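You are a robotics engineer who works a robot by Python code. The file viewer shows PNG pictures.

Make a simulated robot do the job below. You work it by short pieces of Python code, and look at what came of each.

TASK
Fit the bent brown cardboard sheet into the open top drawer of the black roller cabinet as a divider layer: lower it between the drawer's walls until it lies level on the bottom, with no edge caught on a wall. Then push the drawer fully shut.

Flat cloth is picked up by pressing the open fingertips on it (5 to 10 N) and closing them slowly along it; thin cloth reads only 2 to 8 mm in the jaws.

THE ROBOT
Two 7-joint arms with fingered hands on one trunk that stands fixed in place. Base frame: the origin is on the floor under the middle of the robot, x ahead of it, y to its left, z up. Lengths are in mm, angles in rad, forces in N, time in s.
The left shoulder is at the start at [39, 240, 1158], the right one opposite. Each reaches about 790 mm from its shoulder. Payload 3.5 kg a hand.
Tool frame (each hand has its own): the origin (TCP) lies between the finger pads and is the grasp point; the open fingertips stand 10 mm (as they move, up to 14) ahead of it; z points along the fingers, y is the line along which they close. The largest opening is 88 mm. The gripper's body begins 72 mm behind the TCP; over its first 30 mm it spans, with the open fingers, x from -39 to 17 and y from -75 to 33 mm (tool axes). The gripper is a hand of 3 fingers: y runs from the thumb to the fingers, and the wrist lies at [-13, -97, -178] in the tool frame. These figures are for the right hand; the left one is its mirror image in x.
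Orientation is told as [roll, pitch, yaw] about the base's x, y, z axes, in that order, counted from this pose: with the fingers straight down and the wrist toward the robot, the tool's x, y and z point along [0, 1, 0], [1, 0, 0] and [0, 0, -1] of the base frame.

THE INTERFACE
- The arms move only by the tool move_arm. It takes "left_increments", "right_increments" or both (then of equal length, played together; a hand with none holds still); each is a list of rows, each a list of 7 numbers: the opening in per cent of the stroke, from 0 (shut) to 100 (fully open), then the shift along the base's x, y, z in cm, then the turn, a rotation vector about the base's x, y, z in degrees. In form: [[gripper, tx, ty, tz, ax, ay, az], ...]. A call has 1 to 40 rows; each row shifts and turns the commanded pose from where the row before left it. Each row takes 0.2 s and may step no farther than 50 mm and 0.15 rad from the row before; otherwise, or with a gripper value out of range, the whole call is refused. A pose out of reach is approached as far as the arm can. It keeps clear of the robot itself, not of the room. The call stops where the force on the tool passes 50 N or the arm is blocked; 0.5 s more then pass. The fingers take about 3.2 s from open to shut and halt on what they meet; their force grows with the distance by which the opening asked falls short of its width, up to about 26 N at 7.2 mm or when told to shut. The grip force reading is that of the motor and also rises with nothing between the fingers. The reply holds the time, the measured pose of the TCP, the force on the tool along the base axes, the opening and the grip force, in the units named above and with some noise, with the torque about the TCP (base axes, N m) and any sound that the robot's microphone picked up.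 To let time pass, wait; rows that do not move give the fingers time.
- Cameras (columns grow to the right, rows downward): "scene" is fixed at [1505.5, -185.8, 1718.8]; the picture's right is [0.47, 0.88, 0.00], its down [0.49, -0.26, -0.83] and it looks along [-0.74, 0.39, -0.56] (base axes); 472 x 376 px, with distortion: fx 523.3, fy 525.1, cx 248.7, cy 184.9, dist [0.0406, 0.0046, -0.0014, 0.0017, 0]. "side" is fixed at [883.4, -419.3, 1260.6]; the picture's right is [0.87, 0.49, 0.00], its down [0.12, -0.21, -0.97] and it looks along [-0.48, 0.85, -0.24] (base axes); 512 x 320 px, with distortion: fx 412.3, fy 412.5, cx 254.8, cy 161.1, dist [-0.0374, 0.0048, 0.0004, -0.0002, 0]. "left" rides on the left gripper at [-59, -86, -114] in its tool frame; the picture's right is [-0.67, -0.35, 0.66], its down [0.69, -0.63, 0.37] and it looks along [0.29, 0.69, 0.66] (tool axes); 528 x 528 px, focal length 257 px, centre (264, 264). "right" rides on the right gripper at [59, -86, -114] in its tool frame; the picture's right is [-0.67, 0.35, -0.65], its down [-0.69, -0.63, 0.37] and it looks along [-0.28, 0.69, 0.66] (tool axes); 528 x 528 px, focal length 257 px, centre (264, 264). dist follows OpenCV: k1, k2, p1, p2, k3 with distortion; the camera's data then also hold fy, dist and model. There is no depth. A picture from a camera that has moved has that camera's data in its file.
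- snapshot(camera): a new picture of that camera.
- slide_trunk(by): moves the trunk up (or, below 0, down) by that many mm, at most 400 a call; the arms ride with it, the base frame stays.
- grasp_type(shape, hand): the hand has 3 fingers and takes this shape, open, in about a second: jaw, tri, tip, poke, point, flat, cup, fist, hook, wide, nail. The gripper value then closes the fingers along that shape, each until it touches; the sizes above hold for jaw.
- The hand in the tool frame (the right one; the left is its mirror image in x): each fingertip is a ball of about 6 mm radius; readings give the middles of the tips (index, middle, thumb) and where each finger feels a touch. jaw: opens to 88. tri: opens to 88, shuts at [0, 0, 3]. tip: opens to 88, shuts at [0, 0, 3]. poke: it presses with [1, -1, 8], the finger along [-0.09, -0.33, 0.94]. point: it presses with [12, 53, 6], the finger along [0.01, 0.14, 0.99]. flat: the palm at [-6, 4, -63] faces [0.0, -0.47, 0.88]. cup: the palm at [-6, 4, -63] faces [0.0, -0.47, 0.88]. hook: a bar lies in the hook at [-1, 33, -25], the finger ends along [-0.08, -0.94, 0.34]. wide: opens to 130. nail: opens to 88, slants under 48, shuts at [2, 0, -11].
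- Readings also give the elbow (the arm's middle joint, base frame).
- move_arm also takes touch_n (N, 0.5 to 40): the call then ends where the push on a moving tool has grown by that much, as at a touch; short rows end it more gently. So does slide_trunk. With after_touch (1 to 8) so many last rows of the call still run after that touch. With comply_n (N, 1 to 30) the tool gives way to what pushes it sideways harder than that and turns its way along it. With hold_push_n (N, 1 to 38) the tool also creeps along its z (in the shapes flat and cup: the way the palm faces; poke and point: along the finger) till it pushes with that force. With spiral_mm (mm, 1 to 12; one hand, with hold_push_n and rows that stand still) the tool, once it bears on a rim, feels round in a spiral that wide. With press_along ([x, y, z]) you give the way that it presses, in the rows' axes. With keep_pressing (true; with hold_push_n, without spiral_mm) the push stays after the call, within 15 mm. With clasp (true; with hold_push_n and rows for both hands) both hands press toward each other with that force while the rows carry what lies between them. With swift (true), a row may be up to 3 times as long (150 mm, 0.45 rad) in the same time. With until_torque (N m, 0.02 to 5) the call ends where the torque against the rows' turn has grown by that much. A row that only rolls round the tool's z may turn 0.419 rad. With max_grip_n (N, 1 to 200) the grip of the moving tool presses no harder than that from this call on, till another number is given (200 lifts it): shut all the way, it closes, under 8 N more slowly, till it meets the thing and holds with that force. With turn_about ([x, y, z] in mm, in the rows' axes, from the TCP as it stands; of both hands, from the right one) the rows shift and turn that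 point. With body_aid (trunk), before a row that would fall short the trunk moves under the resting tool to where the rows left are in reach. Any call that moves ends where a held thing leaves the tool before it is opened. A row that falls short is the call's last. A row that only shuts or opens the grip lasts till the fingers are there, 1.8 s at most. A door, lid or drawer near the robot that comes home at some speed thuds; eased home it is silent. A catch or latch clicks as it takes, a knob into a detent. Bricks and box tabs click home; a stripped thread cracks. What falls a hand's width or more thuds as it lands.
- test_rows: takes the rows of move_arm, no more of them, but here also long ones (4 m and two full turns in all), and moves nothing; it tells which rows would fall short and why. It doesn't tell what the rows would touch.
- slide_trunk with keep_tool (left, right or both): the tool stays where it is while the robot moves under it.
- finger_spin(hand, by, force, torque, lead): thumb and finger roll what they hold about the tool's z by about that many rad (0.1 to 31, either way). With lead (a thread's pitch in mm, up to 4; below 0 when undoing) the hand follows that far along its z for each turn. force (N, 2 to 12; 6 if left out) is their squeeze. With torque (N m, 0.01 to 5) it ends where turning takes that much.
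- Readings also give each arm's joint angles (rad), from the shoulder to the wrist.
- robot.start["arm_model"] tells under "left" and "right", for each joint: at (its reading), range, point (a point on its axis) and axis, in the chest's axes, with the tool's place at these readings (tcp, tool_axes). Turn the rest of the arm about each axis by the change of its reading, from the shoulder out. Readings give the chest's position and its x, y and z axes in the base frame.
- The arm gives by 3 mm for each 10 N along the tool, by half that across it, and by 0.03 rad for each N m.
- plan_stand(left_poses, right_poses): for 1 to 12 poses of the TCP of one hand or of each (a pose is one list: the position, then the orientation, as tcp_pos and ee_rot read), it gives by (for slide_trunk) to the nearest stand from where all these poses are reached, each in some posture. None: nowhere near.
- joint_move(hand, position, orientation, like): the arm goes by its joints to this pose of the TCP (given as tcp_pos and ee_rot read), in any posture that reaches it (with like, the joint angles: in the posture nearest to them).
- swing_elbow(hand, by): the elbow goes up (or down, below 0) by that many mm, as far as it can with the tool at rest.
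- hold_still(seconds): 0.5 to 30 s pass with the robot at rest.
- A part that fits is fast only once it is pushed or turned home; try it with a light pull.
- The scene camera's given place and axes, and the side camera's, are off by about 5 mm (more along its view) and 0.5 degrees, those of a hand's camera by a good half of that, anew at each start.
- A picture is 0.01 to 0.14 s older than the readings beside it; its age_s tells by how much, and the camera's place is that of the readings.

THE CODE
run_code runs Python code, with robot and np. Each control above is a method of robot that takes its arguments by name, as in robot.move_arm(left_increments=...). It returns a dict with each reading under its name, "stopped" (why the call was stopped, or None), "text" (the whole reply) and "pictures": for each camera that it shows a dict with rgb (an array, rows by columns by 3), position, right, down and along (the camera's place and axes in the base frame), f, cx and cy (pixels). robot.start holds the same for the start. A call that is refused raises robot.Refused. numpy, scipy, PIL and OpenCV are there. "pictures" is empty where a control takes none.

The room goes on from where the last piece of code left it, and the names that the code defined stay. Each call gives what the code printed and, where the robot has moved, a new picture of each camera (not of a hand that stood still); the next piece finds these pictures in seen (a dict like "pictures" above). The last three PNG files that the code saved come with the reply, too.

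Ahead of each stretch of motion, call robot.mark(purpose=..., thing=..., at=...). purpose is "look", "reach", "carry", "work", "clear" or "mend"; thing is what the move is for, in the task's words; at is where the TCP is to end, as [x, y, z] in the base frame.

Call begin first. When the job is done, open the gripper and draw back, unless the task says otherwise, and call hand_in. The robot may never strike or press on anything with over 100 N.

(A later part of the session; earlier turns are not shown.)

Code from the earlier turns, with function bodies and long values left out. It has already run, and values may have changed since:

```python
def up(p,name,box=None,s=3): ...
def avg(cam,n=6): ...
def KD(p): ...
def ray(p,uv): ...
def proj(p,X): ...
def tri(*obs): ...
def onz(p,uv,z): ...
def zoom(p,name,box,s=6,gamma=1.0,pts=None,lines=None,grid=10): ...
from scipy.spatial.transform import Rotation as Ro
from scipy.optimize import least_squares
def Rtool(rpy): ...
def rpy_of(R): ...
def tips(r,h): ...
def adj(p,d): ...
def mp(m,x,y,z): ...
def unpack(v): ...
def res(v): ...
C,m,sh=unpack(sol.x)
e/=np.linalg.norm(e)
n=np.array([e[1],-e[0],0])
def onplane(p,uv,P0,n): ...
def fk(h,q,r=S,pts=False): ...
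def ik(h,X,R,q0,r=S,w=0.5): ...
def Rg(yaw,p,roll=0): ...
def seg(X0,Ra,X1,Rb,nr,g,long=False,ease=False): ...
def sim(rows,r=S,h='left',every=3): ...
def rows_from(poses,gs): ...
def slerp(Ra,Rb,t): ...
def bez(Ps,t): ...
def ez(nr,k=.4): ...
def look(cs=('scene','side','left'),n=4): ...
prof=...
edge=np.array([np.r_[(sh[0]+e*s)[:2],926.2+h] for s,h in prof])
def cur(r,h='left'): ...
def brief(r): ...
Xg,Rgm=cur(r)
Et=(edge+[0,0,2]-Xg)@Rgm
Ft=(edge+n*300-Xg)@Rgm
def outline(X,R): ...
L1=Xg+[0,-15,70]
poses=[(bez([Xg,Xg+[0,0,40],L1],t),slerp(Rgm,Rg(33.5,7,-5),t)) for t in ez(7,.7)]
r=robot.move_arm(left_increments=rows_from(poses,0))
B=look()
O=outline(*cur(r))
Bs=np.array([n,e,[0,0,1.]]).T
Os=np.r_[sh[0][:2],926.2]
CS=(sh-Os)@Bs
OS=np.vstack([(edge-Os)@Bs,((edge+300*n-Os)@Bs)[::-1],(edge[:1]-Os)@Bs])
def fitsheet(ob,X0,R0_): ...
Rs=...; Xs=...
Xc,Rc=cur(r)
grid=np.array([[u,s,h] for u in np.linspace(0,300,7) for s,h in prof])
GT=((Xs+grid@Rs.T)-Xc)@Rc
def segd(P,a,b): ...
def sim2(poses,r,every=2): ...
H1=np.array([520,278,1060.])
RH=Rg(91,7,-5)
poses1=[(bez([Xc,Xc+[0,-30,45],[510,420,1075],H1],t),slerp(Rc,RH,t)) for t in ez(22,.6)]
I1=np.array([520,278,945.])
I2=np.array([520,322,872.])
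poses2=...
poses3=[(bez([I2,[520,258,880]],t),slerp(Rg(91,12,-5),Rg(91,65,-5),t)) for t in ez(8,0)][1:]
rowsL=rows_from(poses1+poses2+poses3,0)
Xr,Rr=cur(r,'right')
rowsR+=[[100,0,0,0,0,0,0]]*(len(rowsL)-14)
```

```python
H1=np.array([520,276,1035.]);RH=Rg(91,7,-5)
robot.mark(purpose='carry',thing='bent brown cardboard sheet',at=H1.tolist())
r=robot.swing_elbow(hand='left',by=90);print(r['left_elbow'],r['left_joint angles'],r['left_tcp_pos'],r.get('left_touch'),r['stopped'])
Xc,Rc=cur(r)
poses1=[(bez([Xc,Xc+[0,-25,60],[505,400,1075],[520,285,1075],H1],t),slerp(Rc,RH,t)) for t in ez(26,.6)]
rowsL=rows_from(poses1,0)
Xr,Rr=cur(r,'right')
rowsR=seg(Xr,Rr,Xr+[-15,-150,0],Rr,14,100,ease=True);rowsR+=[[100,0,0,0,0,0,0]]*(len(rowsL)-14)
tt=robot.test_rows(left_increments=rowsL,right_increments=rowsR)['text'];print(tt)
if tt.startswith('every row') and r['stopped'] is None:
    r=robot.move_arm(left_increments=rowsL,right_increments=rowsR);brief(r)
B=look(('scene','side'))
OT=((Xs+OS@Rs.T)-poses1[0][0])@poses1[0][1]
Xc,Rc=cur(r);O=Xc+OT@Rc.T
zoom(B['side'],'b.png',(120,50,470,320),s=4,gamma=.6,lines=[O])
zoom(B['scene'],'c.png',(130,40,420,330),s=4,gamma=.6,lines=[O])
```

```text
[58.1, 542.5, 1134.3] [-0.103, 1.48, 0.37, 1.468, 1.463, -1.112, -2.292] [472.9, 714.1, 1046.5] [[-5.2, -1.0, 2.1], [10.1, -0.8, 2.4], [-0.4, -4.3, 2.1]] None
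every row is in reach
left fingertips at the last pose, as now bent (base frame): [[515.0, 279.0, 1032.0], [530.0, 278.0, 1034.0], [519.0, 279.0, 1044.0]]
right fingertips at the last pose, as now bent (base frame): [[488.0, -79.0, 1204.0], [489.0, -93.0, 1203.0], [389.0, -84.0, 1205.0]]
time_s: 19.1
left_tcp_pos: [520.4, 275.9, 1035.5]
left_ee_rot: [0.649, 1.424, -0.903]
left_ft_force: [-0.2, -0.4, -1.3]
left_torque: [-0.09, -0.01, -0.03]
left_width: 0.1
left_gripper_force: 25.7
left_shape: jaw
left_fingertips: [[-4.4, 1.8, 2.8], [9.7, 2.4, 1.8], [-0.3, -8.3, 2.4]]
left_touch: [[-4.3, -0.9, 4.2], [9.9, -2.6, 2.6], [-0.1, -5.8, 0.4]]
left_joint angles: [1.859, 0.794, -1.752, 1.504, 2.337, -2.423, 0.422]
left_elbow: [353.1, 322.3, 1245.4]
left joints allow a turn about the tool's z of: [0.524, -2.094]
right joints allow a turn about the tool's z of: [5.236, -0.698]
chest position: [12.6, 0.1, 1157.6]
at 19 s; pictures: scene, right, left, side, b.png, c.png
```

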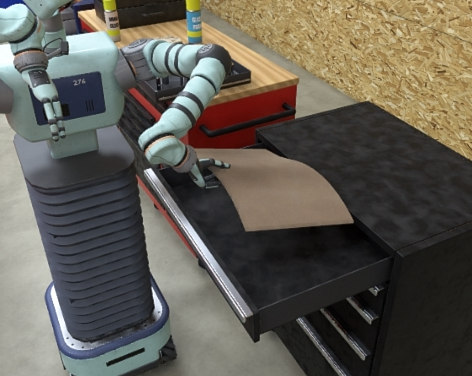

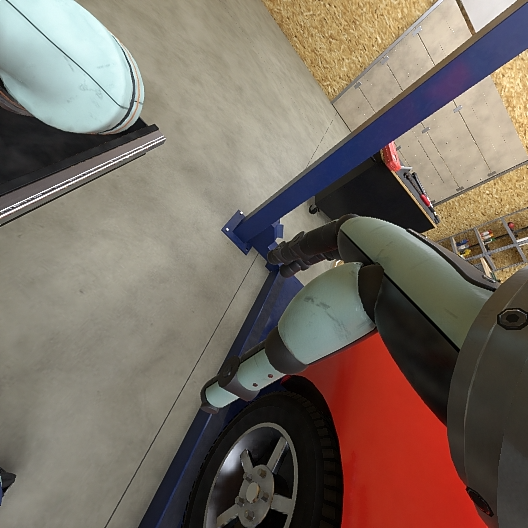

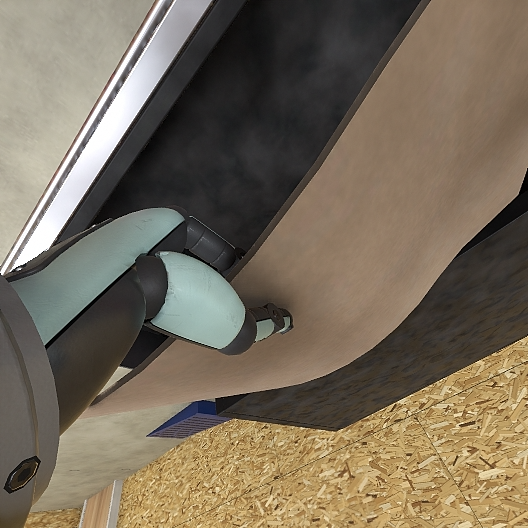

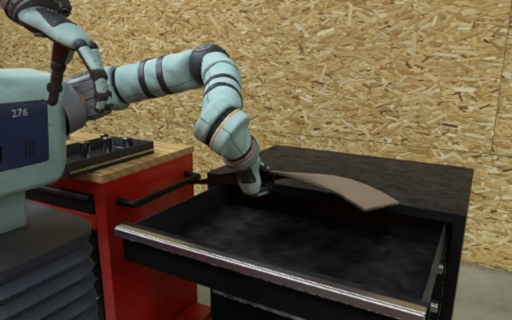

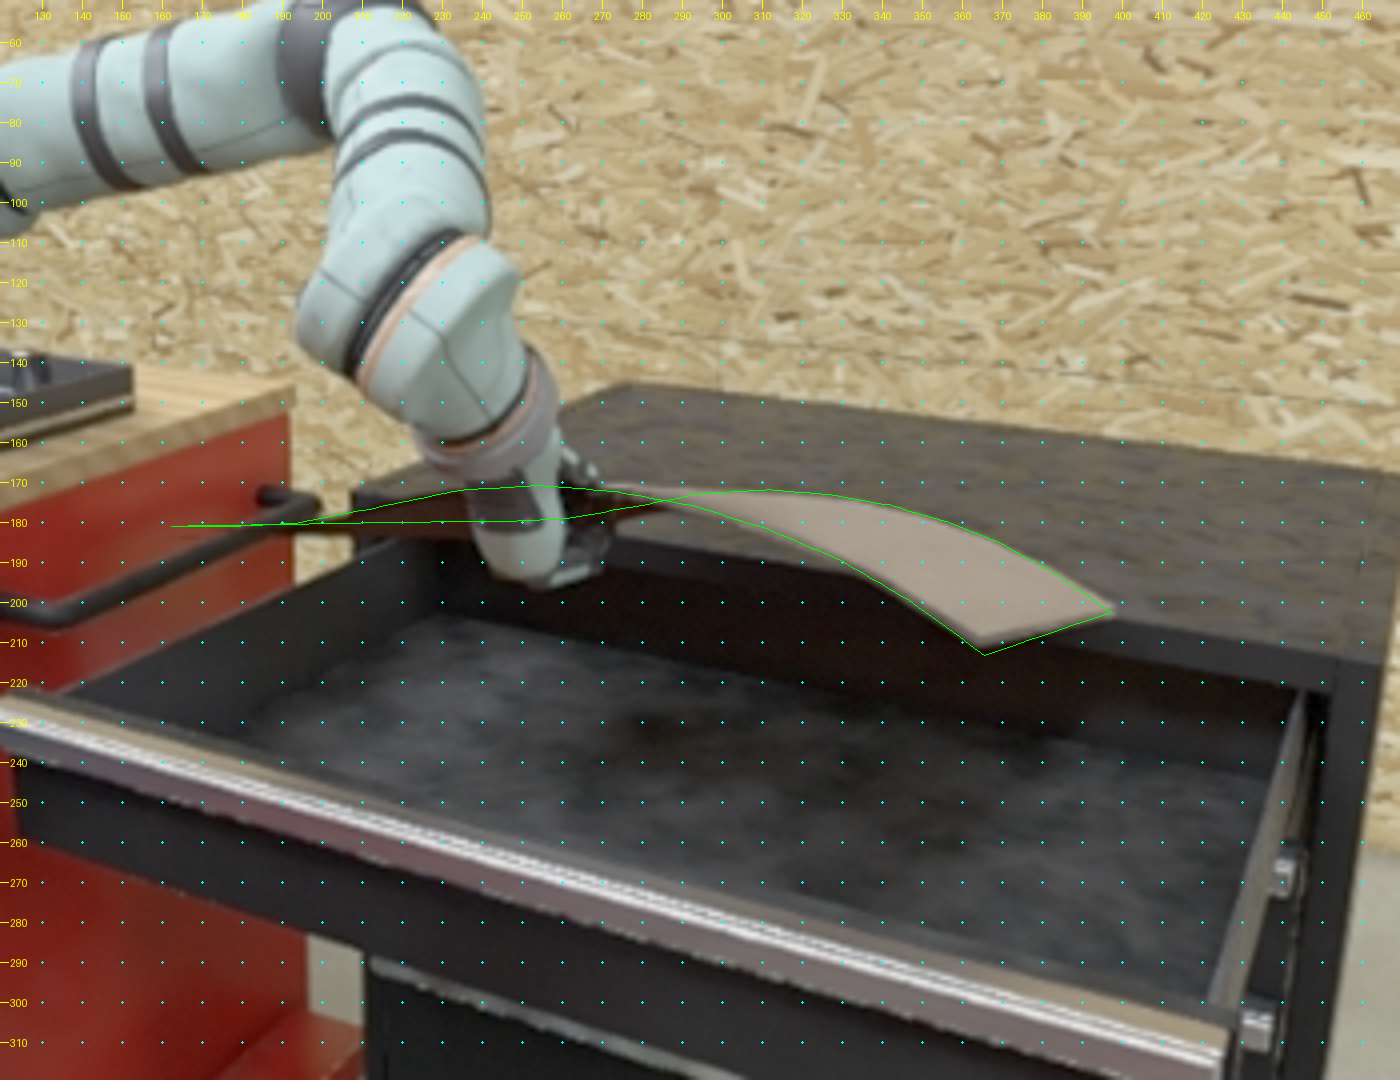

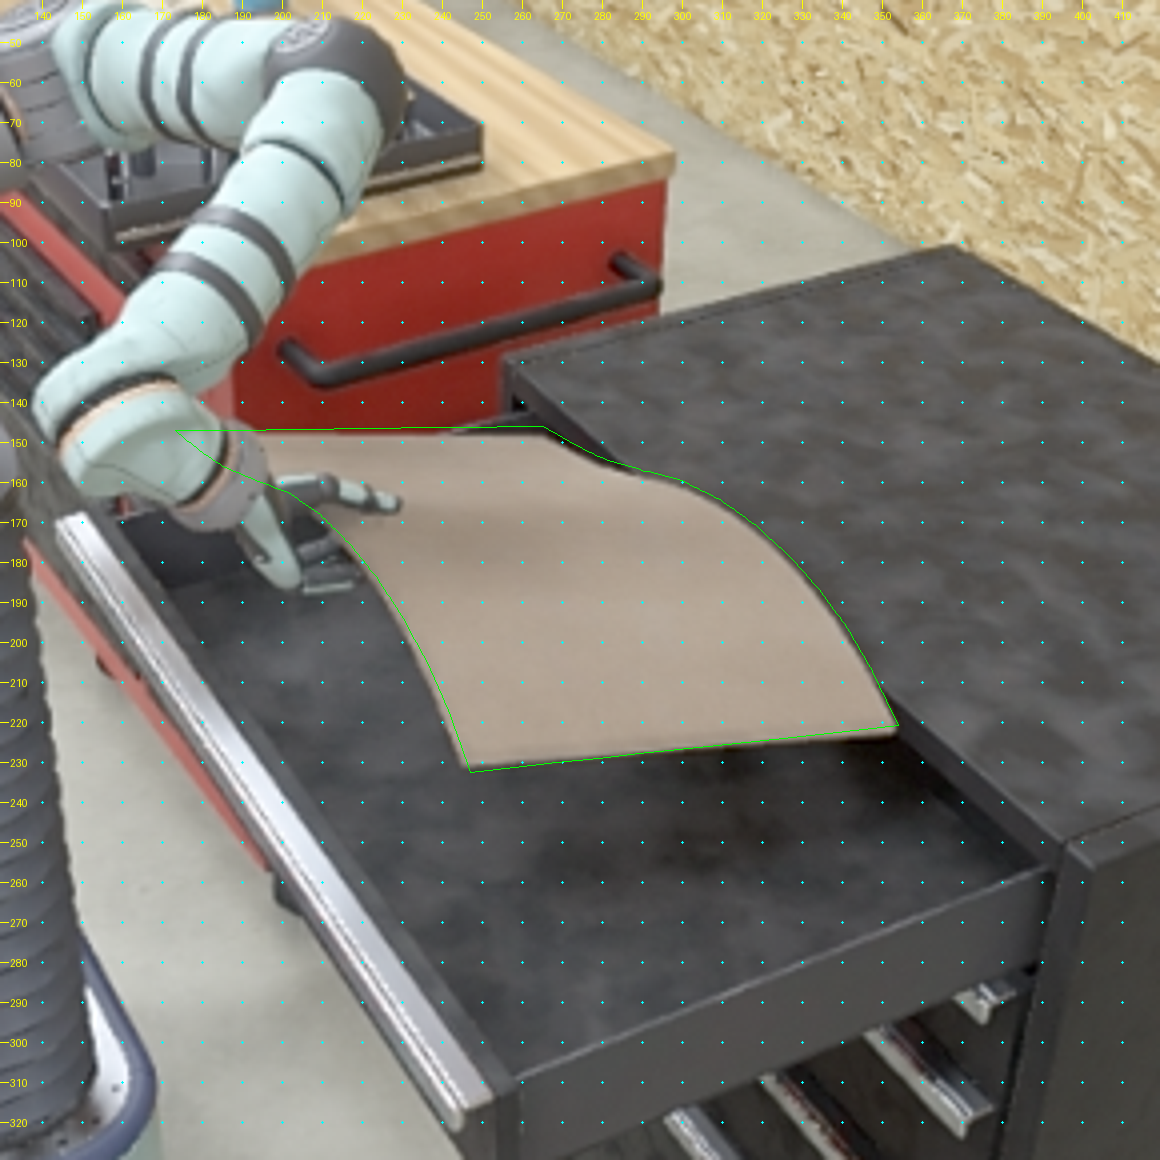

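```python
Xs,Rs=fitsheet([(0,B['scene'],(246,231.5)),(1,B['scene'],(353.5,223)),(3,B['scene'],(265,148)),(0,B['side'],(364.5,211)),(1,B['side'],(398.5,203.3))],np.array([730,220,1000.]),Ro.from_euler('xyz',[0,14,90],degrees=True).as_matrix())
W=Xs+OS@Rs.T;print(W.max(0),W.min(0),W[12:24])
print('tcp in sheet',Rs.T@(Xc-Xs))
print('lip underside',onplane(C['right'],(30,36.5),np.array([0,538,0]),np.array([0,1,0])),onplane(C['side'],(330,201.5),np.array([0,537.5,0]),np.array([0,1,0])))
print('front panel top inner',onplane(C['left'],(527,169),np.array([0,187.8,0]),np.array([0,1,0])))
print('front panel corner',tri((C['left'],(335.5,101.8)),(C['right'],(201.5,180)),(C['scene'],(259,312))))
print('front panel corner outer',tri((C['left'],(339,97.8)),(C['right'],(205,184.5)),(C['scene'],(253.5,314.5))))
print('handle corner',tri((C['left'],(348.5,88.3)),(C['right'],(211,192)),(C['scene'],(245.5,317.5))))
print('handle bottom',onplane(C['scene'],(244.5,322.5),np.array([0,149,0]),np.array([0,1,0])),onplane(C['side'],(114,234.5),np.array([0,148,0]),np.array([0,1,0])),onplane(C['side'],(113.5,227.5),np.array([0,148,0]),np.array([0,1,0])))
print('panel bottom',onplane(C['scene'],(254,342.5),np.array([0,173,0]),np.array([0,1,0])))
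for uv in [(202,187),(197.5,183.5),(192.5,177),(189,170.5),(180,171.5),(174.5,166),(212,188),(218,187)]:
    X=onplane(B['scene'],uv,Xc+[28,0,0],np.array([1,0,0]));print(uv,X-Xc,Rc.T@(X-Xc))
```

```text
res [-0.3 -0.3  0.1 -0.6  0.2  0.   0.3  0.2 -0.1  0.5]
corners [[ 733.91  215.64 1016.75]
 [ 739.83  506.04  938.26]
 [ 298.88  221.28 1000.24]
 [ 300.61  509.76  920.44]]
rpy [-3.08 14.89 88.68]
[ 740.37  520.7  1058.7 ] [298.29 216.87 921.66] [[304.97 510.75 921.66]
 [345.68 511.66 928.61]
 [385.31 512.96 936.96]
 [434.57 516.11 953.07]
 [480.84 519.28 969.01]
 [524.44 520.68 978.05]
 [564.32 520.7  981.58]
 [602.36 519.83 981.62]
 [638.59 517.95 977.69]
 [672.98 515.32 970.77]
 [705.55 511.67 959.89]
 [740.37 506.72 944.28]]
tcp in sheet [ 48.65 212.8   45.04]
lip underside [782.   538.   901.71] [567.81 537.5  903.05]
front panel top inner [429.01 187.8  905.62]
front panel corner (array([852.38, 185.85, 901.28]), [array([ 0.6, -0.1]), array([0.4, 0.1]), array([ 0.8, -0.3])])
front panel corner outer (array([852.45, 173.85, 900.29]), [array([ 1.2, -0.2]), array([ 0.5, -0.1]), array([ 1.2, -0.3])])
handle corner (array([850.1 , 152.11, 900.17]), [array([-0.6,  1.3]), array([0.7, 0.1]), array([-0.7, -0.3])])
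handle bottom [854.66 149.   890.86] [215.94 148.   884.91] [216.34 148.   901.37]
panel bottom [851.8 173.  813.3]
(202, 187) [ 28.   -79.56 -10.56] [ 25.05  22.12 -78.15]
(197.5, 183.5) [ 28.   -90.31   2.7 ] [ 25.96  10.24 -90.38]
(192.5, 177) [  28.   -101.56   24.19] [  27.59   -9.73 -104.06]
(189, 170.5) [  28.   -108.9    44.05] [  29.17  -28.53 -113.66]
(180, 171.5) [  28.   -130.58   47.79] [  28.99  -29.74 -135.63]
(174.5, 166) [  28.   -142.31   65.76] [  30.29  -46.17 -149.37]
(212, 188) [ 28.   -54.08 -21.52] [ 24.69  30.03 -51.58]
(218, 187) [ 28.   -38.31 -23.63] [ 24.88  30.31 -35.67]
at 19 s; pictures: none, as the robot has not moved
```

```python
Xc,Rc=cur(r)
Ra_,Rb_=Rg(92,9,-2.5),Rg(92,13,-3.5)
I1=np.array([528,277,957.]);I2=np.array([530,325,870.])
p1=[(bez([Xc,I1],t),slerp(Rc,Ra_,t)) for t in [0,.07,.22,.42,.62,.82,1]]
p2=[(bez([I1,[529,279,930],[530,318,952],[530,324,915],I2],t),slerp(Ra_,Rb_,t)) for t in np.r_[np.linspace(0,.9,11)[1:],.95,.98,1]]
for X,R in p2: print(X.round(),end=' ')
robot.mark(purpose='carry',thing='bent brown cardboard sheet',at=I2.tolist())
r=robot.move_arm(left_increments=rows_from(p1+p2,0));brief(r)
B=look(('scene','side','left'))
Xc,Rc=cur(r);Rs0=Ro.from_euler('z',90,degrees=True).as_matrix();O=np.array([Xc[0]+213,Xc[1]-48.6,822])+OS@Rs0.T
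DB=np.array([[224,188,822],[837,188,822],[837,590,822],[224,590,822],[224,188,822]])
zoom(B['side'],'b.png',(120,130,470,320),s=4,gamma=.55,lines=[O,DB])
zoom(B['scene'],'c.png',(130,110,420,340),s=5,gamma=.55,lines=[O,DB])
```

```text
[528. 279. 949.] [529. 284. 945.] [529. 290. 942.] [529. 297. 939.] [530. 304. 935.] [530. 310. 930.] [530. 316. 923.] [530. 320. 913.] [530. 323. 901.] [530. 324. 887.] [530. 325. 879.] [530. 325. 874.] [530. 325. 870.] time_s: 23.3
left_tcp_pos: [528.8, 324.8, 868.9]
left_ee_rot: [0.238, 1.335, -1.284]
left_ft_force: [0.2, -0.4, -0.2]
left_torque: [0.0, -0.01, 0.02]
left_width: 0.1
left_gripper_force: 25.6
left_shape: jaw
left_fingertips: [[-4.3, 2.8, 2.8], [8.1, 2.5, 3.0], [1.3, -7.3, 1.3]]
left_touch: [[-3.7, -0.1, 3.0], [7.4, -0.4, 2.6], [0.7, -3.8, 2.0]]
left_joint angles: [1.428, 0.766, -1.583, 1.321, 1.838, -2.098, 0.147]
left_elbow: [345.7, 352.0, 1121.2]
left joints allow a turn about the tool's z of: [0.873, -1.745]
chest position: [12.5, 0.2, 1157.8]
at 23 s; pictures: scene, left, side, b.png, c.png
```

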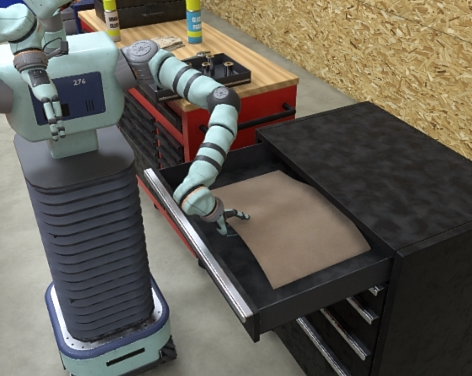

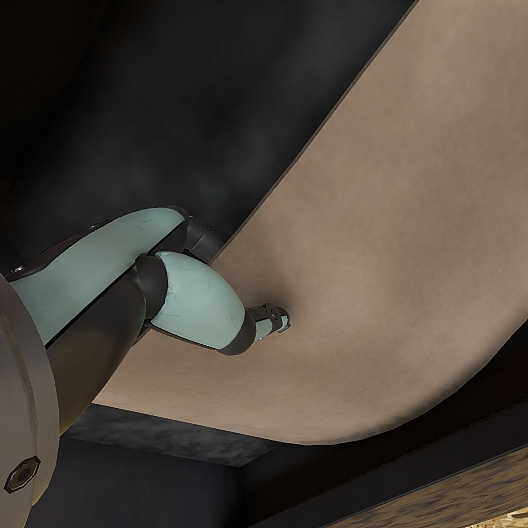

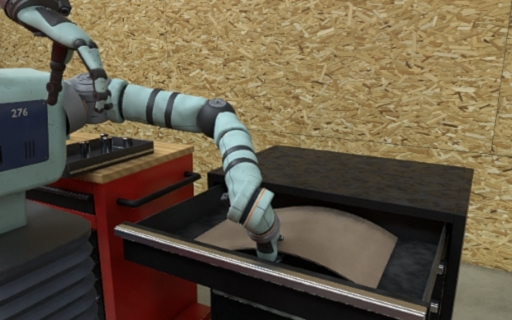

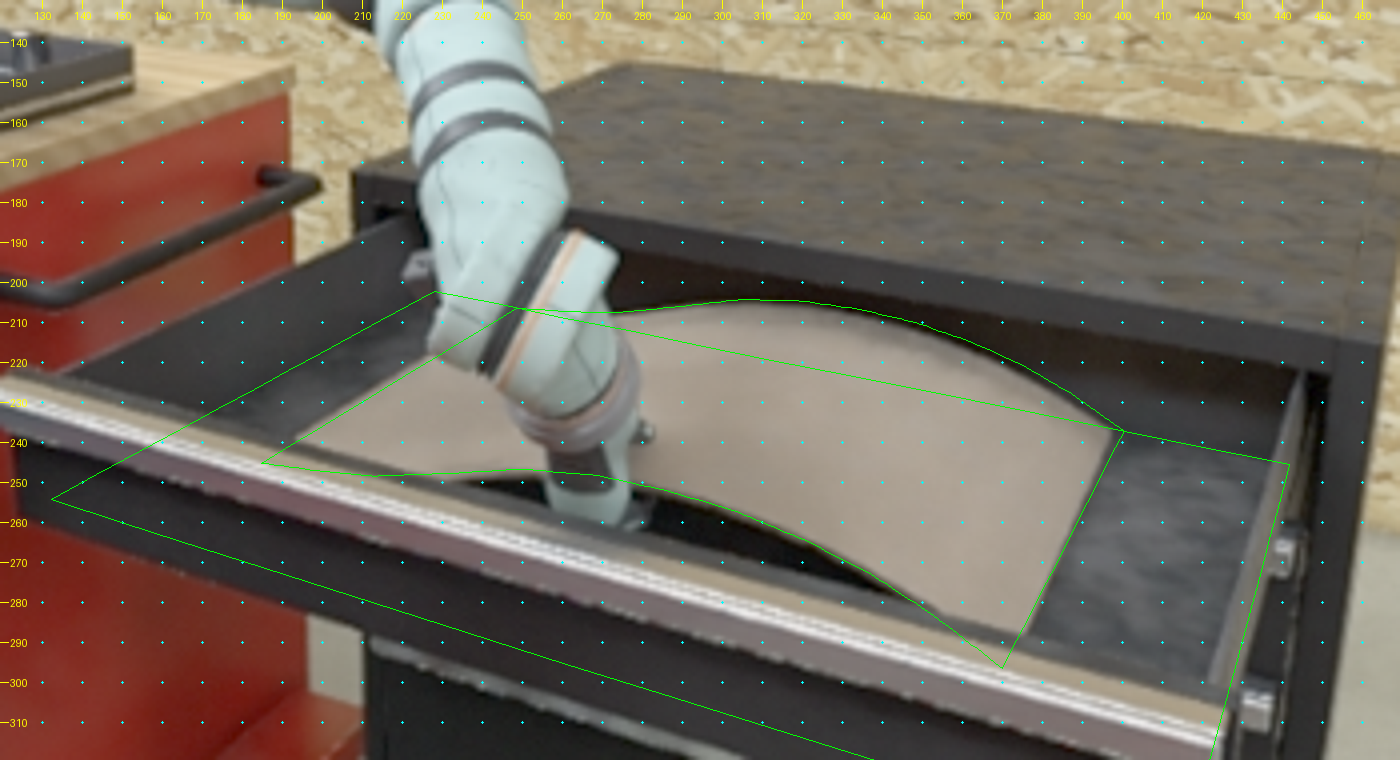

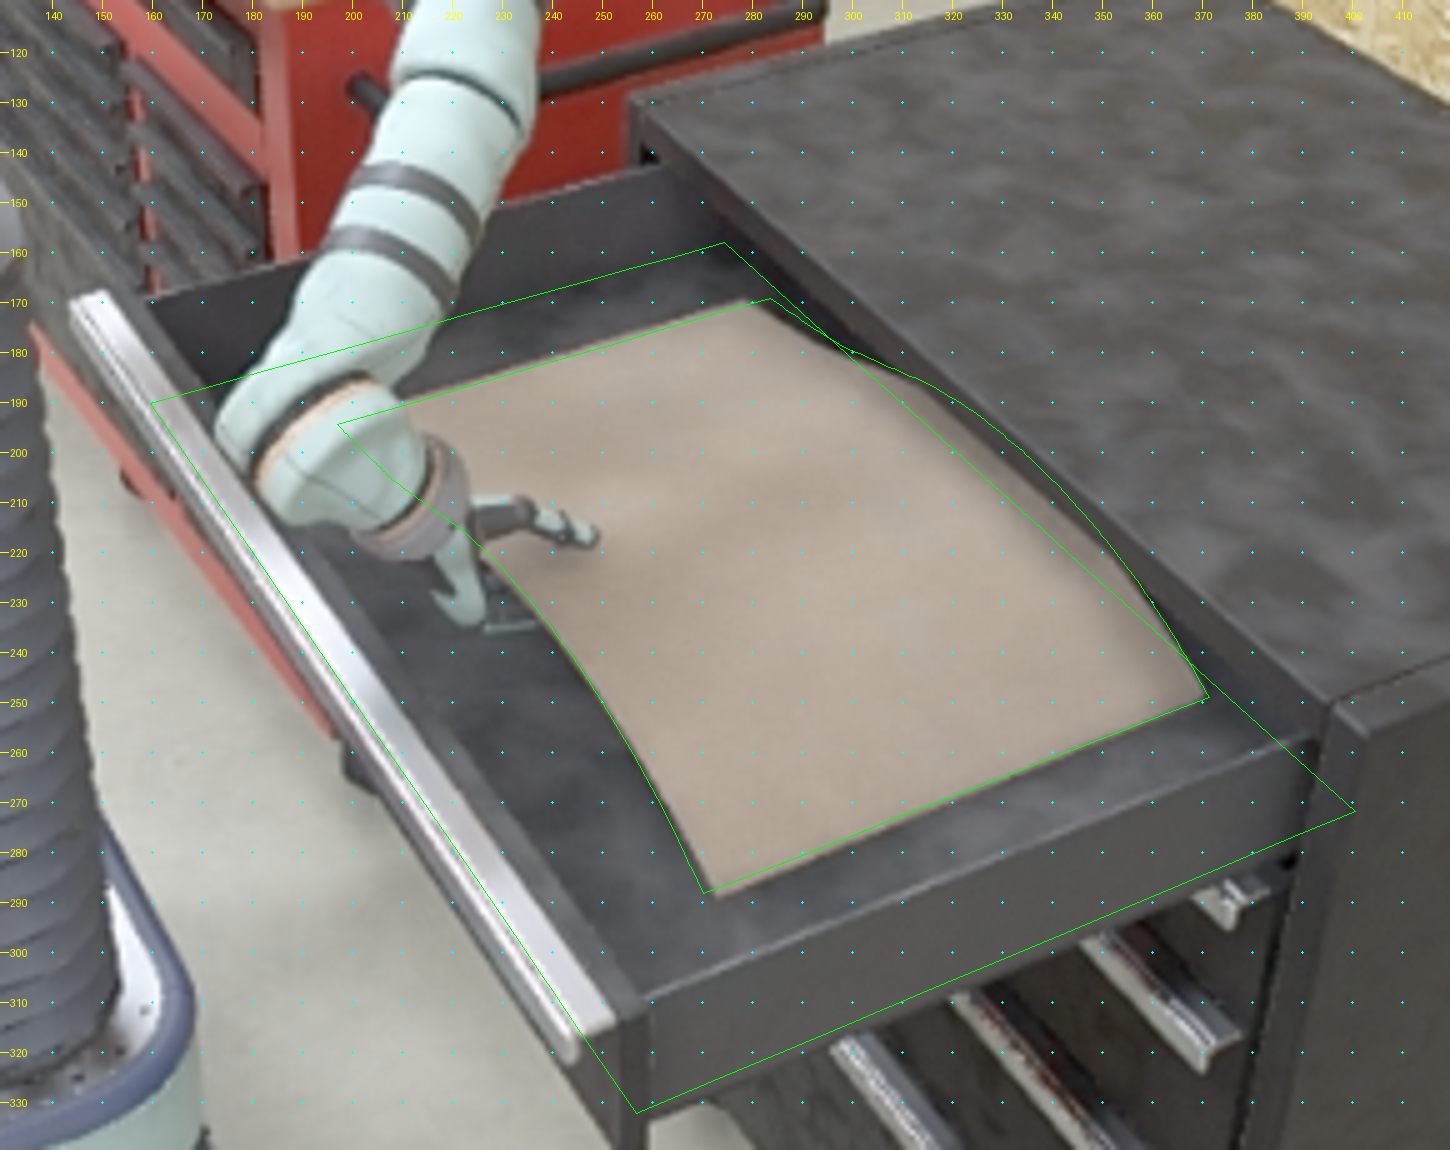

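```python
Xs,Rs=fitsheet([(0,B['scene'],(272.3,289.3)),(1,B['scene'],(371.3,250)),(3,B['scene'],(279.5,169.3)),(1,B['side'],(398,238))],np.array([742,277,822.]),Rs0)
print([onz(B['scene'],uv,z) for uv,z in [((272.3,289.3),823),((371.3,250),822),((279.5,169.3),827)]])
print(onz(B['left'],(213,264),873),onz(B['left'],(298,160),868))
def chain(ps,k=6):
    ps=np.array(ps,float);return np.concatenate([np.linspace(ps[i],ps[i+1],k) for i in range(len(ps)-1)])
HP=np.vstack([chain([(18.5,3.5,6.5),(30,-10,8),(38,-32,9),(22,-70,13),(10,-84,12),(-10,-98,10),(-15,-113,5),(-25,-136,5),(-50,-165,10)]),chain([(-18.5,2,6.5),(-31,-12,8),(-38,-42,11),(-25,-80,14)])])
def clr(y,z,p):
    p=np.radians(p);Y=y+HP[:,1]*np.cos(p)-HP[:,0]*np.sin(p);Z=z-HP[:,1]*np.sin(p)-HP[:,0]*np.cos(p)
    def box(y0,y1,z0,z1): return (np.hypot(np.maximum(0,np.maximum(y0-Y,Y-y1)),np.maximum(0,np.maximum(z0-Z,Z-z1)))-HP[:,2]).min()
    return np.array([box(274,580,870,874),min(box(173,188,810,903),box(149,188,885,903)),(Z-HP[:,2]).min()-822])
for y in [325,310,300,290,280,270,262,255]:
    best=max(((clr(y,z,p).min(),z,p) for z in range(864,890) for p in range(10,62,2)))
    print(y,best,clr(y,best[1],best[2]))
KP=np.array([(325,869,13),(323,872,14),(312,872,19),(299,872,26),(286,872,33),(274,873,40),(264,877,46),(257,888,50),(251,905,52),(240,925,52),(218,942,50),(190,948,46),(162,945,41),(141,933,36),(130,918,33)],float)
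for a,b in zip(KP[:-1],KP[1:]): print(b,np.min([clr(*(a+(b-a)*t)) for t in np.linspace(0.2,1,5)],0))
```

```text
res [ 0.1  0.  -0.3 -0.8  0.1  0.   0.4  0.7]
corners [[745.74 279.85 826.22]
 [736.43 580.55 821.38]
 [310.57 267.65 831.77]
 [297.07 566.6  825.37]]
rpy [-0.1   0.7  91.61]
[array([742.8 , 281.26, 823.  ]), array([739.77, 578.51, 822.  ]), array([299.  , 564.99, 827.  ])]
[523.3  274.24 873.  ] [464.76 268.98 868.  ]
325 (np.float64(7.507544737329319), 871, 10) [ 7.51 12.77  8.13]
310 (np.float64(9.323421531437475), 873, 12) [ 9.32 10.27 11.48]
300 (np.float64(9.248072120218353), 873, 16) [ 9.25 10.42 14.29]
290 (np.float64(8.587117680236474), 873, 24) [ 8.59  8.66 19.66]
280 (np.float64(6.683242602756673), 874, 36) [ 6.68  8.12 25.61]
270 (np.float64(11.972657966917772), 889, 60) [11.97 22.35 48.22]
262 (np.float64(14.43579568804046), 889, 60) [16.02 14.44 48.22]
255 (np.float64(7.5061078627234785), 889, 60) [16.1   7.51 48.22]
[323. 872.  14.] [ 5.13 18.55  8.91]
[312. 872.  19.] [ 6.16 22.14 12.58]
[299. 872.  26.] [ 7.25 18.8  16.54]
[286. 872.  33.] [ 5.93 11.   19.97]
[274. 873.  40.] [ 5.39  4.92 23.1 ]
[264. 877.  46.] [ 5.9   1.57 27.81]
[257. 888.  50.] [ 9.91  2.02 35.48]
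[251. 905.  52.] [21.28  3.54 48.41]
[240. 925.  52.] [36.52  4.62 66.35]
[218. 942.  50.] [58.2  13.48 85.67]
[190. 948.  46.] [84.83 19.77 99.96]
[162. 945.  41.] [106.98  18.96  98.92]
[141. 933.  36.] [124.66  13.2   84.61]
[130. 918.  33.] [134.86  14.1   68.29]
at 23 s; pictures: none, as the robot has not moved
```

```python
KP=np.array([(323,872,13),(313,872.5,16),(302,873,22),(291,873,29),(282,874,37),(274,876,45),(268,881,53),(264,895,58),(259,917,58),(244,940,56),(218,952,52),(190,955,47),(162,951,42),(142,940,37),(131,927,34),(128,920,33)],float)
for a,b in zip(KP[:-1],KP[1:]): print(b,np.min([clr(*(a+(b-a)*t)) for t in np.linspace(0.2,1,5)],0))
Xc,Rc=cur(r)
N=len(KP)
poses=[(Xc,Rc)]+[(np.array([529-15*max(0,(i-7)/(N-8)),y,z]),Rg(92-2*min(1,i/7),p,-3.5*(1-min(1,i/7)))) for i,(y,z,p) in enumerate(KP)]
rows=[[28,0,0,0,0,0,0]]+rows_from(poses,28)
push=[poses[-1],(np.array([514,200,880.]),Rg(90,33)),(np.array([514,575,880.]),Rg(90,33))]
tt=robot.test_rows(left_increments=rows+rows_from(push,28))['text'];print(tt)
sim2(poses+[(bez([push[0][0],push[1][0]],t),Rg(90,33)) for t in (.5,1)]+[(bez([push[1][0],push[2][0]],t),Rg(90,33)) for t in np.linspace(0,1,8)],r,every=3)
if tt.startswith('every row'):
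    robot.mark(purpose='clear',thing='bent brown cardboard sheet',at=poses[-1][0].tolist())
    r=robot.move_arm(left_increments=rows);brief(r)
```

```text
[313.  872.5  16. ] [ 6.67 19.28 11.69]
[302. 873.  22.] [ 8.9  18.99 14.76]
[291. 873.  29.] [ 7.71 12.76 19.44]
[282. 874.  37.] [ 6.39 10.84 22.47]
[274. 876.  45.] [ 5.92  9.07 27.19]
[268. 881.  53.] [ 7.76  9.9  33.25]
[264. 895.  58.] [12.56 14.05 41.59]
[259. 917.  58.] [21.36 17.01 58.13]
[244. 940.  56.] [40.55 22.47 80.23]
[218. 952.  52.] [ 66.74  27.93 100.47]
[190. 955.  47.] [ 91.32  29.55 109.74]
[162. 951.  42.] [111.84  25.21 105.4 ]
[142. 940.  37.] [128.12  18.8   92.06]
[131. 927.  34.] [137.49  17.86  77.72]
[128. 920.  33.] [140.68  20.01  70.29]
every row is in reach
left fingertips at the last pose, as now bent (base frame): [[510.0, 576.0, 876.0], [522.0, 576.0, 877.0], [515.0, 580.0, 886.0]]
0 [529. 325. 869.] [ 1.42  0.76 -1.58  1.3   1.82 -2.08  0.13] 0.0 elb [ 347.  349. 1122.] wr [ 542.  174. 1004.] clr 155 minz 741.0 ymax 564.0
3 [529. 302. 873.] [ 1.42  0.8  -1.5   1.36  1.85 -2.01  0.06] 0.0 elb [ 344.  359. 1128.] wr [ 541.  174. 1030.] clr 156 minz 711.0 ymax 525.0
6 [529. 274. 876.] [ 1.33  0.92 -1.28  1.44  1.93 -1.78 -0.19] 0.0 elb [ 323.  396. 1127.] wr [ 541.  217. 1070.] clr 157 minz 647.0 ymax 432.0
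9 [527. 259. 917.] [ 1.33  1.02 -1.16  1.49  2.1  -1.73 -0.3 ] 0.0 elb [ 310.  418. 1141.] wr [ 540.  247. 1119.] clr 157 minz 667.0 ymax 369.0
12 [522. 190. 955.] [ 1.55  0.84 -1.32  1.48  2.16 -1.92  0.01] 0.0 elb [ 348.  357. 1174.] wr [ 534.  140. 1151.] clr 156 minz 720.0 ymax 341.0
15 [516. 131. 927.] [ 1.63  0.55 -1.48  1.31  2.15 -2.03  0.2 ] 0.0 elb [ 372.  271. 1166.] wr [ 529.   38. 1107.] clr 155 minz 720.0 ymax 324.0
18 [514. 200. 880.] [ 1.49  0.69 -1.49  1.4   1.99 -1.94  0.11] 0.0 elb [ 359.  323. 1139.] wr [ 527.  104. 1058.] clr 156 minz 676.0 ymax 396.0
21 [514. 307. 880.] [ 1.4   0.95 -1.44  1.5   1.9  -1.87 -0.09] 0.0 elb [ 325.  397. 1143.] wr [ 527.  211. 1058.] clr 157 minz 676.0 ymax 503.0
24 [514. 468. 880.] [ 1.25  1.21 -1.36  1.39  1.8  -1.69 -0.54] 0.0 elb [ 269.  462. 1148.] wr [ 527.  372. 1058.] clr 157 minz 676.0 ymax 663.0
26 [514. 575. 880.] [ 1.18  1.26 -1.3   1.12  1.78 -1.56 -0.92] 0.0 elb [ 252.  475. 1143.] wr [ 527.  479. 1058.] clr 157 minz 676.0 ymax 771.0
time_s: 28.0
left_tcp_pos: [514.1, 127.8, 920.9]
left_ee_rot: [-0.003, 0.995, -1.572]
left_ft_force: [-0.4, 0.2, -0.3]
left_torque: [0.02, -0.02, -0.03]
left_width: 26.1
left_gripper_force: 0.1
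left_shape: jaw
left_fingertips: [[-4.2, 18.2, 2.9], [9.1, 19.1, 2.1], [-0.2, -19.3, 2.6]]
left_joint angles: [1.635, 0.534, -1.501, 1.314, 2.155, -2.033, 0.223]
left_elbow: [370.6, 266.6, 1167.8]
left joints allow a turn about the tool's z of: [0.873, -2.269]
chest position: [12.7, 0.1, 1157.3]
at 28 s; pictures: scene, left, side
```

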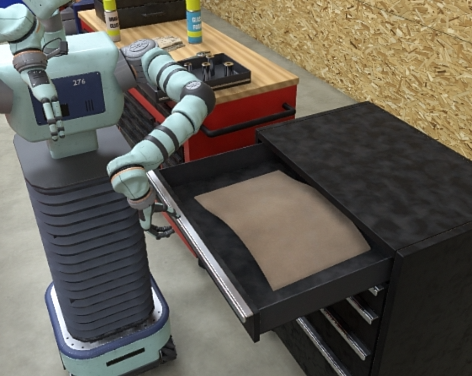

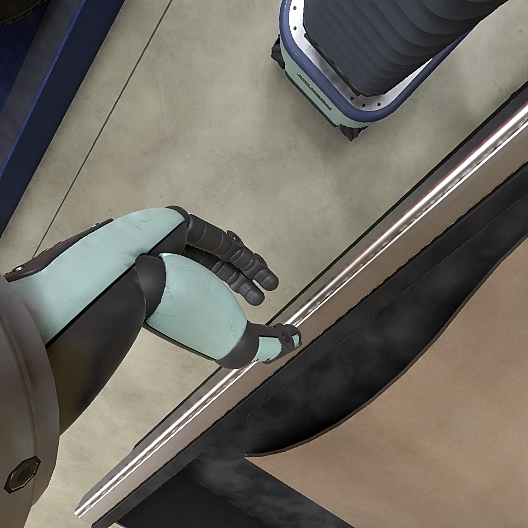

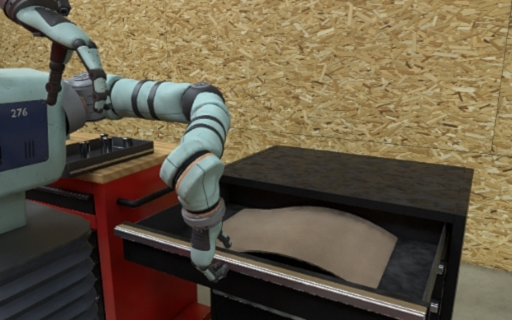

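```python
robot.mark(purpose='reach',thing='top drawer',at=[514,195,880])
r=robot.grasp_type(shape='flat',hand='left');brief(r);TT=tips(r,'left');print(TT)
B=look(('scene','side','left'))
O=Xs+OS@Rs.T
zoom(B['side'],'b.png',(120,130,470,320),s=4,gamma=.55,lines=[O],pts=TT)
zoom(B['scene'],'c.png',(100,110,400,340),s=5,gamma=.55,lines=[O],pts=TT)
print('2nd handle top, bottom',tri((B['scene'],(377,290)),(B['side'],(441.5,265))),tri((B['scene'],(375.5,296)),(B['side'],(441,273.5))))
print('3rd handle',tri((B['scene'],(371.5,319)),(B['side'],(436,304))))
```

```text
time_s: 28.9
left_tcp_pos: [514.2, 128.1, 921.1]
left_ee_rot: [0.0, 0.992, -1.572]
left_ft_force: [-0.1, 0.0, 1.1]
left_torque: [-0.01, 0.0, 0.03]
left_width: 80.3
left_gripper_force: 0.0
left_shape: flat
left_fingertips: [[-9.0, 78.2, -18.1], [9.1, 86.8, -13.3], [-40.2, 43.0, -37.2]]
left_joint angles: [1.635, 0.536, -1.499, 1.318, 2.154, -2.03, 0.22]
left_elbow: [370.6, 266.6, 1167.8]
chest position: [12.5, 0.2, 1157.4]
[[505.13  70.18 865.54]
 [523.23  69.47 855.71]
 [473.93  73.49 905.45]]
2nd handle top, bottom (array([846.36, 511.4 , 807.87]), [array([-0.1, -0.8]), array([0.5, 0.8])]) (array([847.33, 509.38, 788.59]), [array([-0.1, -0.5]), array([0.3, 0.5])])
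3rd handle (array([846.21, 511.12, 707.77]), [array([-0.1, -0.9]), array([0.5, 0.9])])
at 29 s; pictures: scene, left, side, b.png, c.png
```

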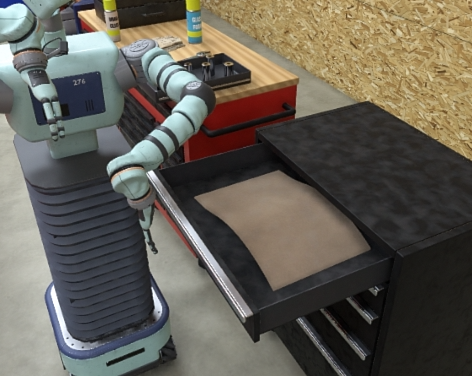

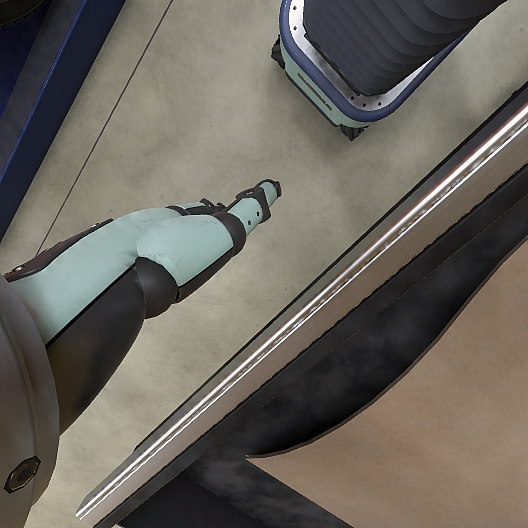

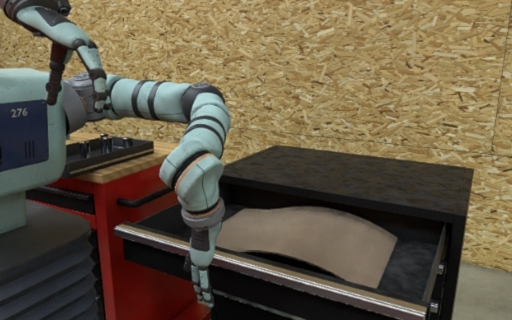

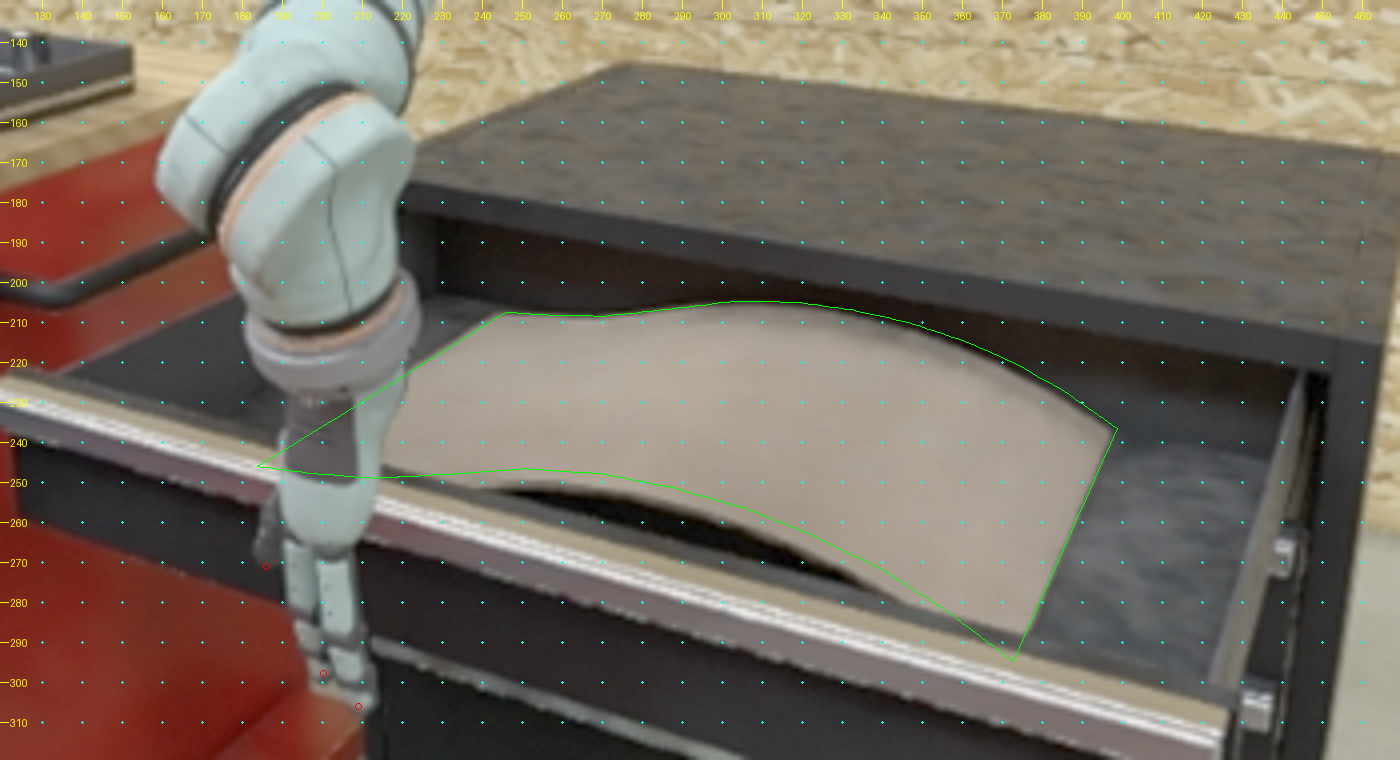

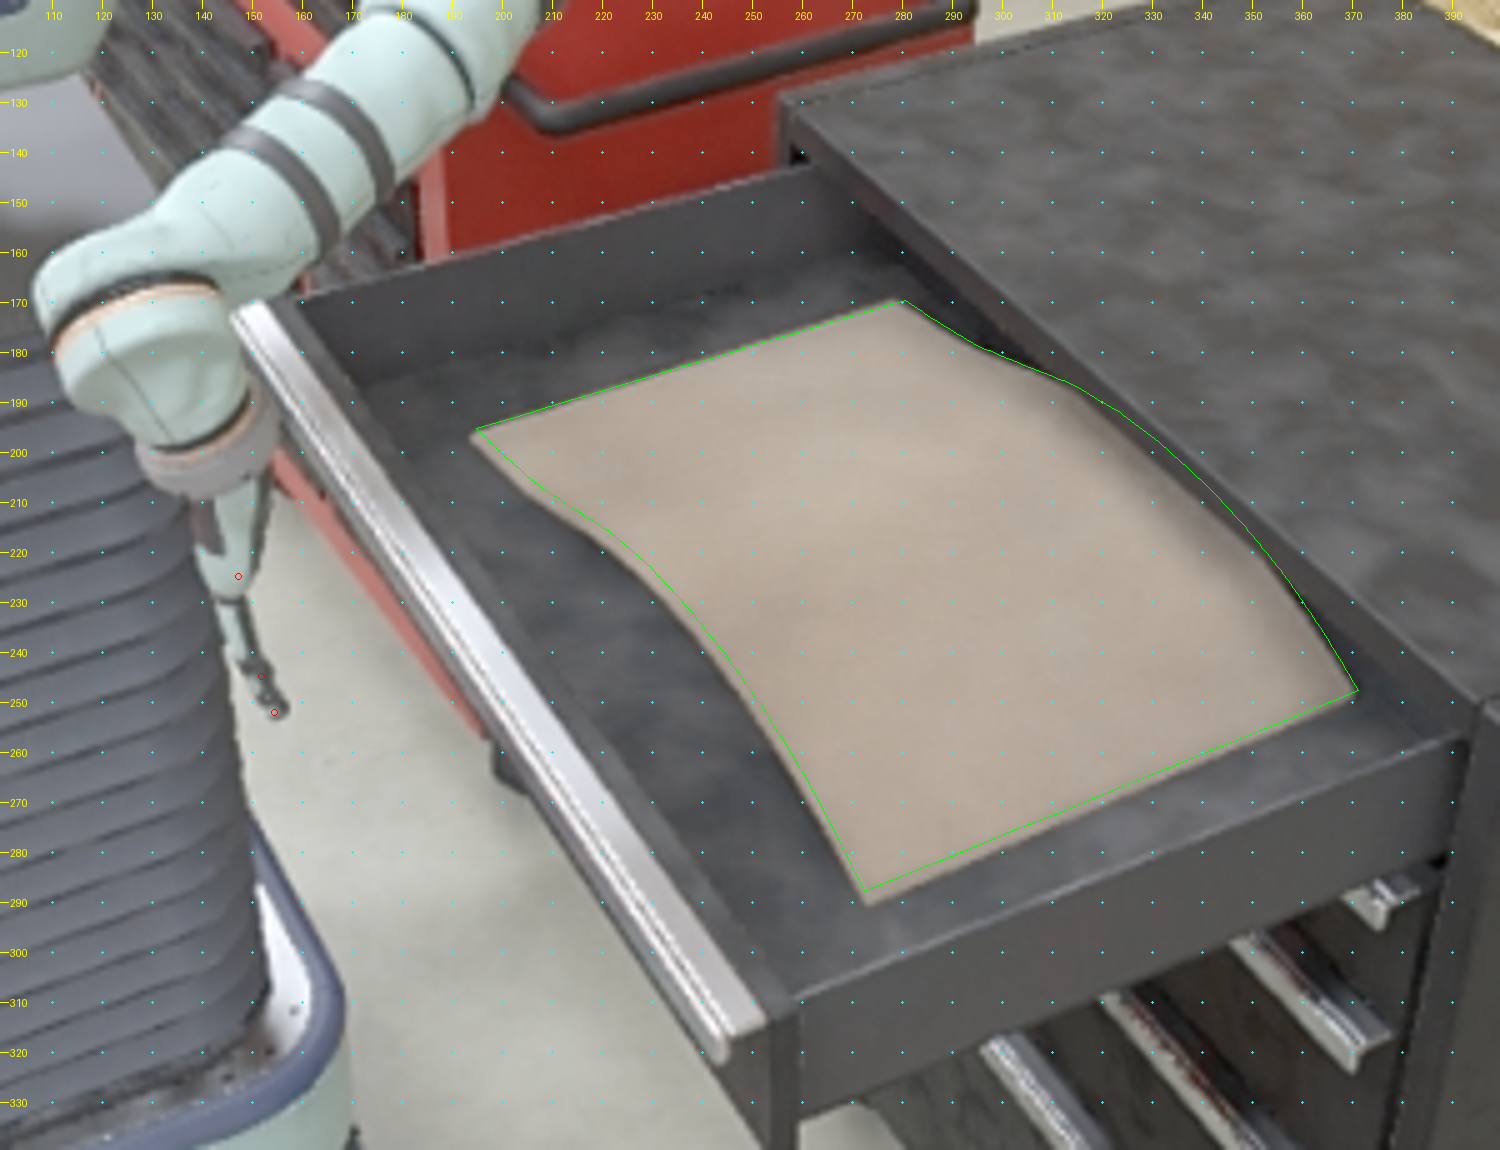

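```python
Xc,Rc=cur(r);RP=Rg(90,38)
P1=np.array([520,194,868.]);P2=np.array([520,535,868.])
poses=[(bez([Xc,[517,155,872],P1],t),slerp(Rc,RP,t)) for t in [0,.1,.3,.52,.72,.88,1]]
st=np.r_[7,8,12,16,[20]*13,16,12,8];st=np.cumsum(st)/st.sum()
poses+=[(bez([P1,P2],t),RP) for t in st]
robot.mark(purpose='work',thing='top drawer',at=[520,560,868])
r=robot.move_arm(left_increments=rows_from(poses,100));brief(r)
B=look(('scene','side'));TT=tips(r,'left');print(TT)
zoom(B['side'],'b.png',(190,130,480,320),s=5,gamma=.55,pts=TT)
zoom(B['scene'],'c.png',(230,100,430,340),s=5,gamma=.55,pts=TT)
```

```text
time_s: 34.6
left_tcp_pos: [520.1, 535.4, 867.2]
left_ee_rot: [0.01, 0.911, -1.558]
left_ft_force: [1.6, -2.8, 0.3]
left_torque: [0.05, 0.0, 0.08]
left_width: 80.3
left_gripper_force: 0.0
left_shape: flat
left_fingertips: [[-10.2, 79.9, -20.8], [9.1, 88.4, -16.7], [-33.0, 47.7, -38.9]]
left_touch: [-, -, [-19.3, 1.4, -56.4]]
left_joint angles: [1.15, 1.236, -1.232, 1.185, 1.82, -1.593, -0.838]
left_elbow: [250.6, 475.1, 1135.9]
left joints allow a turn about the tool's z of: [1.047, -3.665]
chest position: [12.4, 0.6, 1157.0]
[[510.53 469.94 816.76]
 [529.89 468.07 807.65]
 [487.48 475.27 853.15]]
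at 35 s; pictures: scene, left, side, b.png, c.png
```

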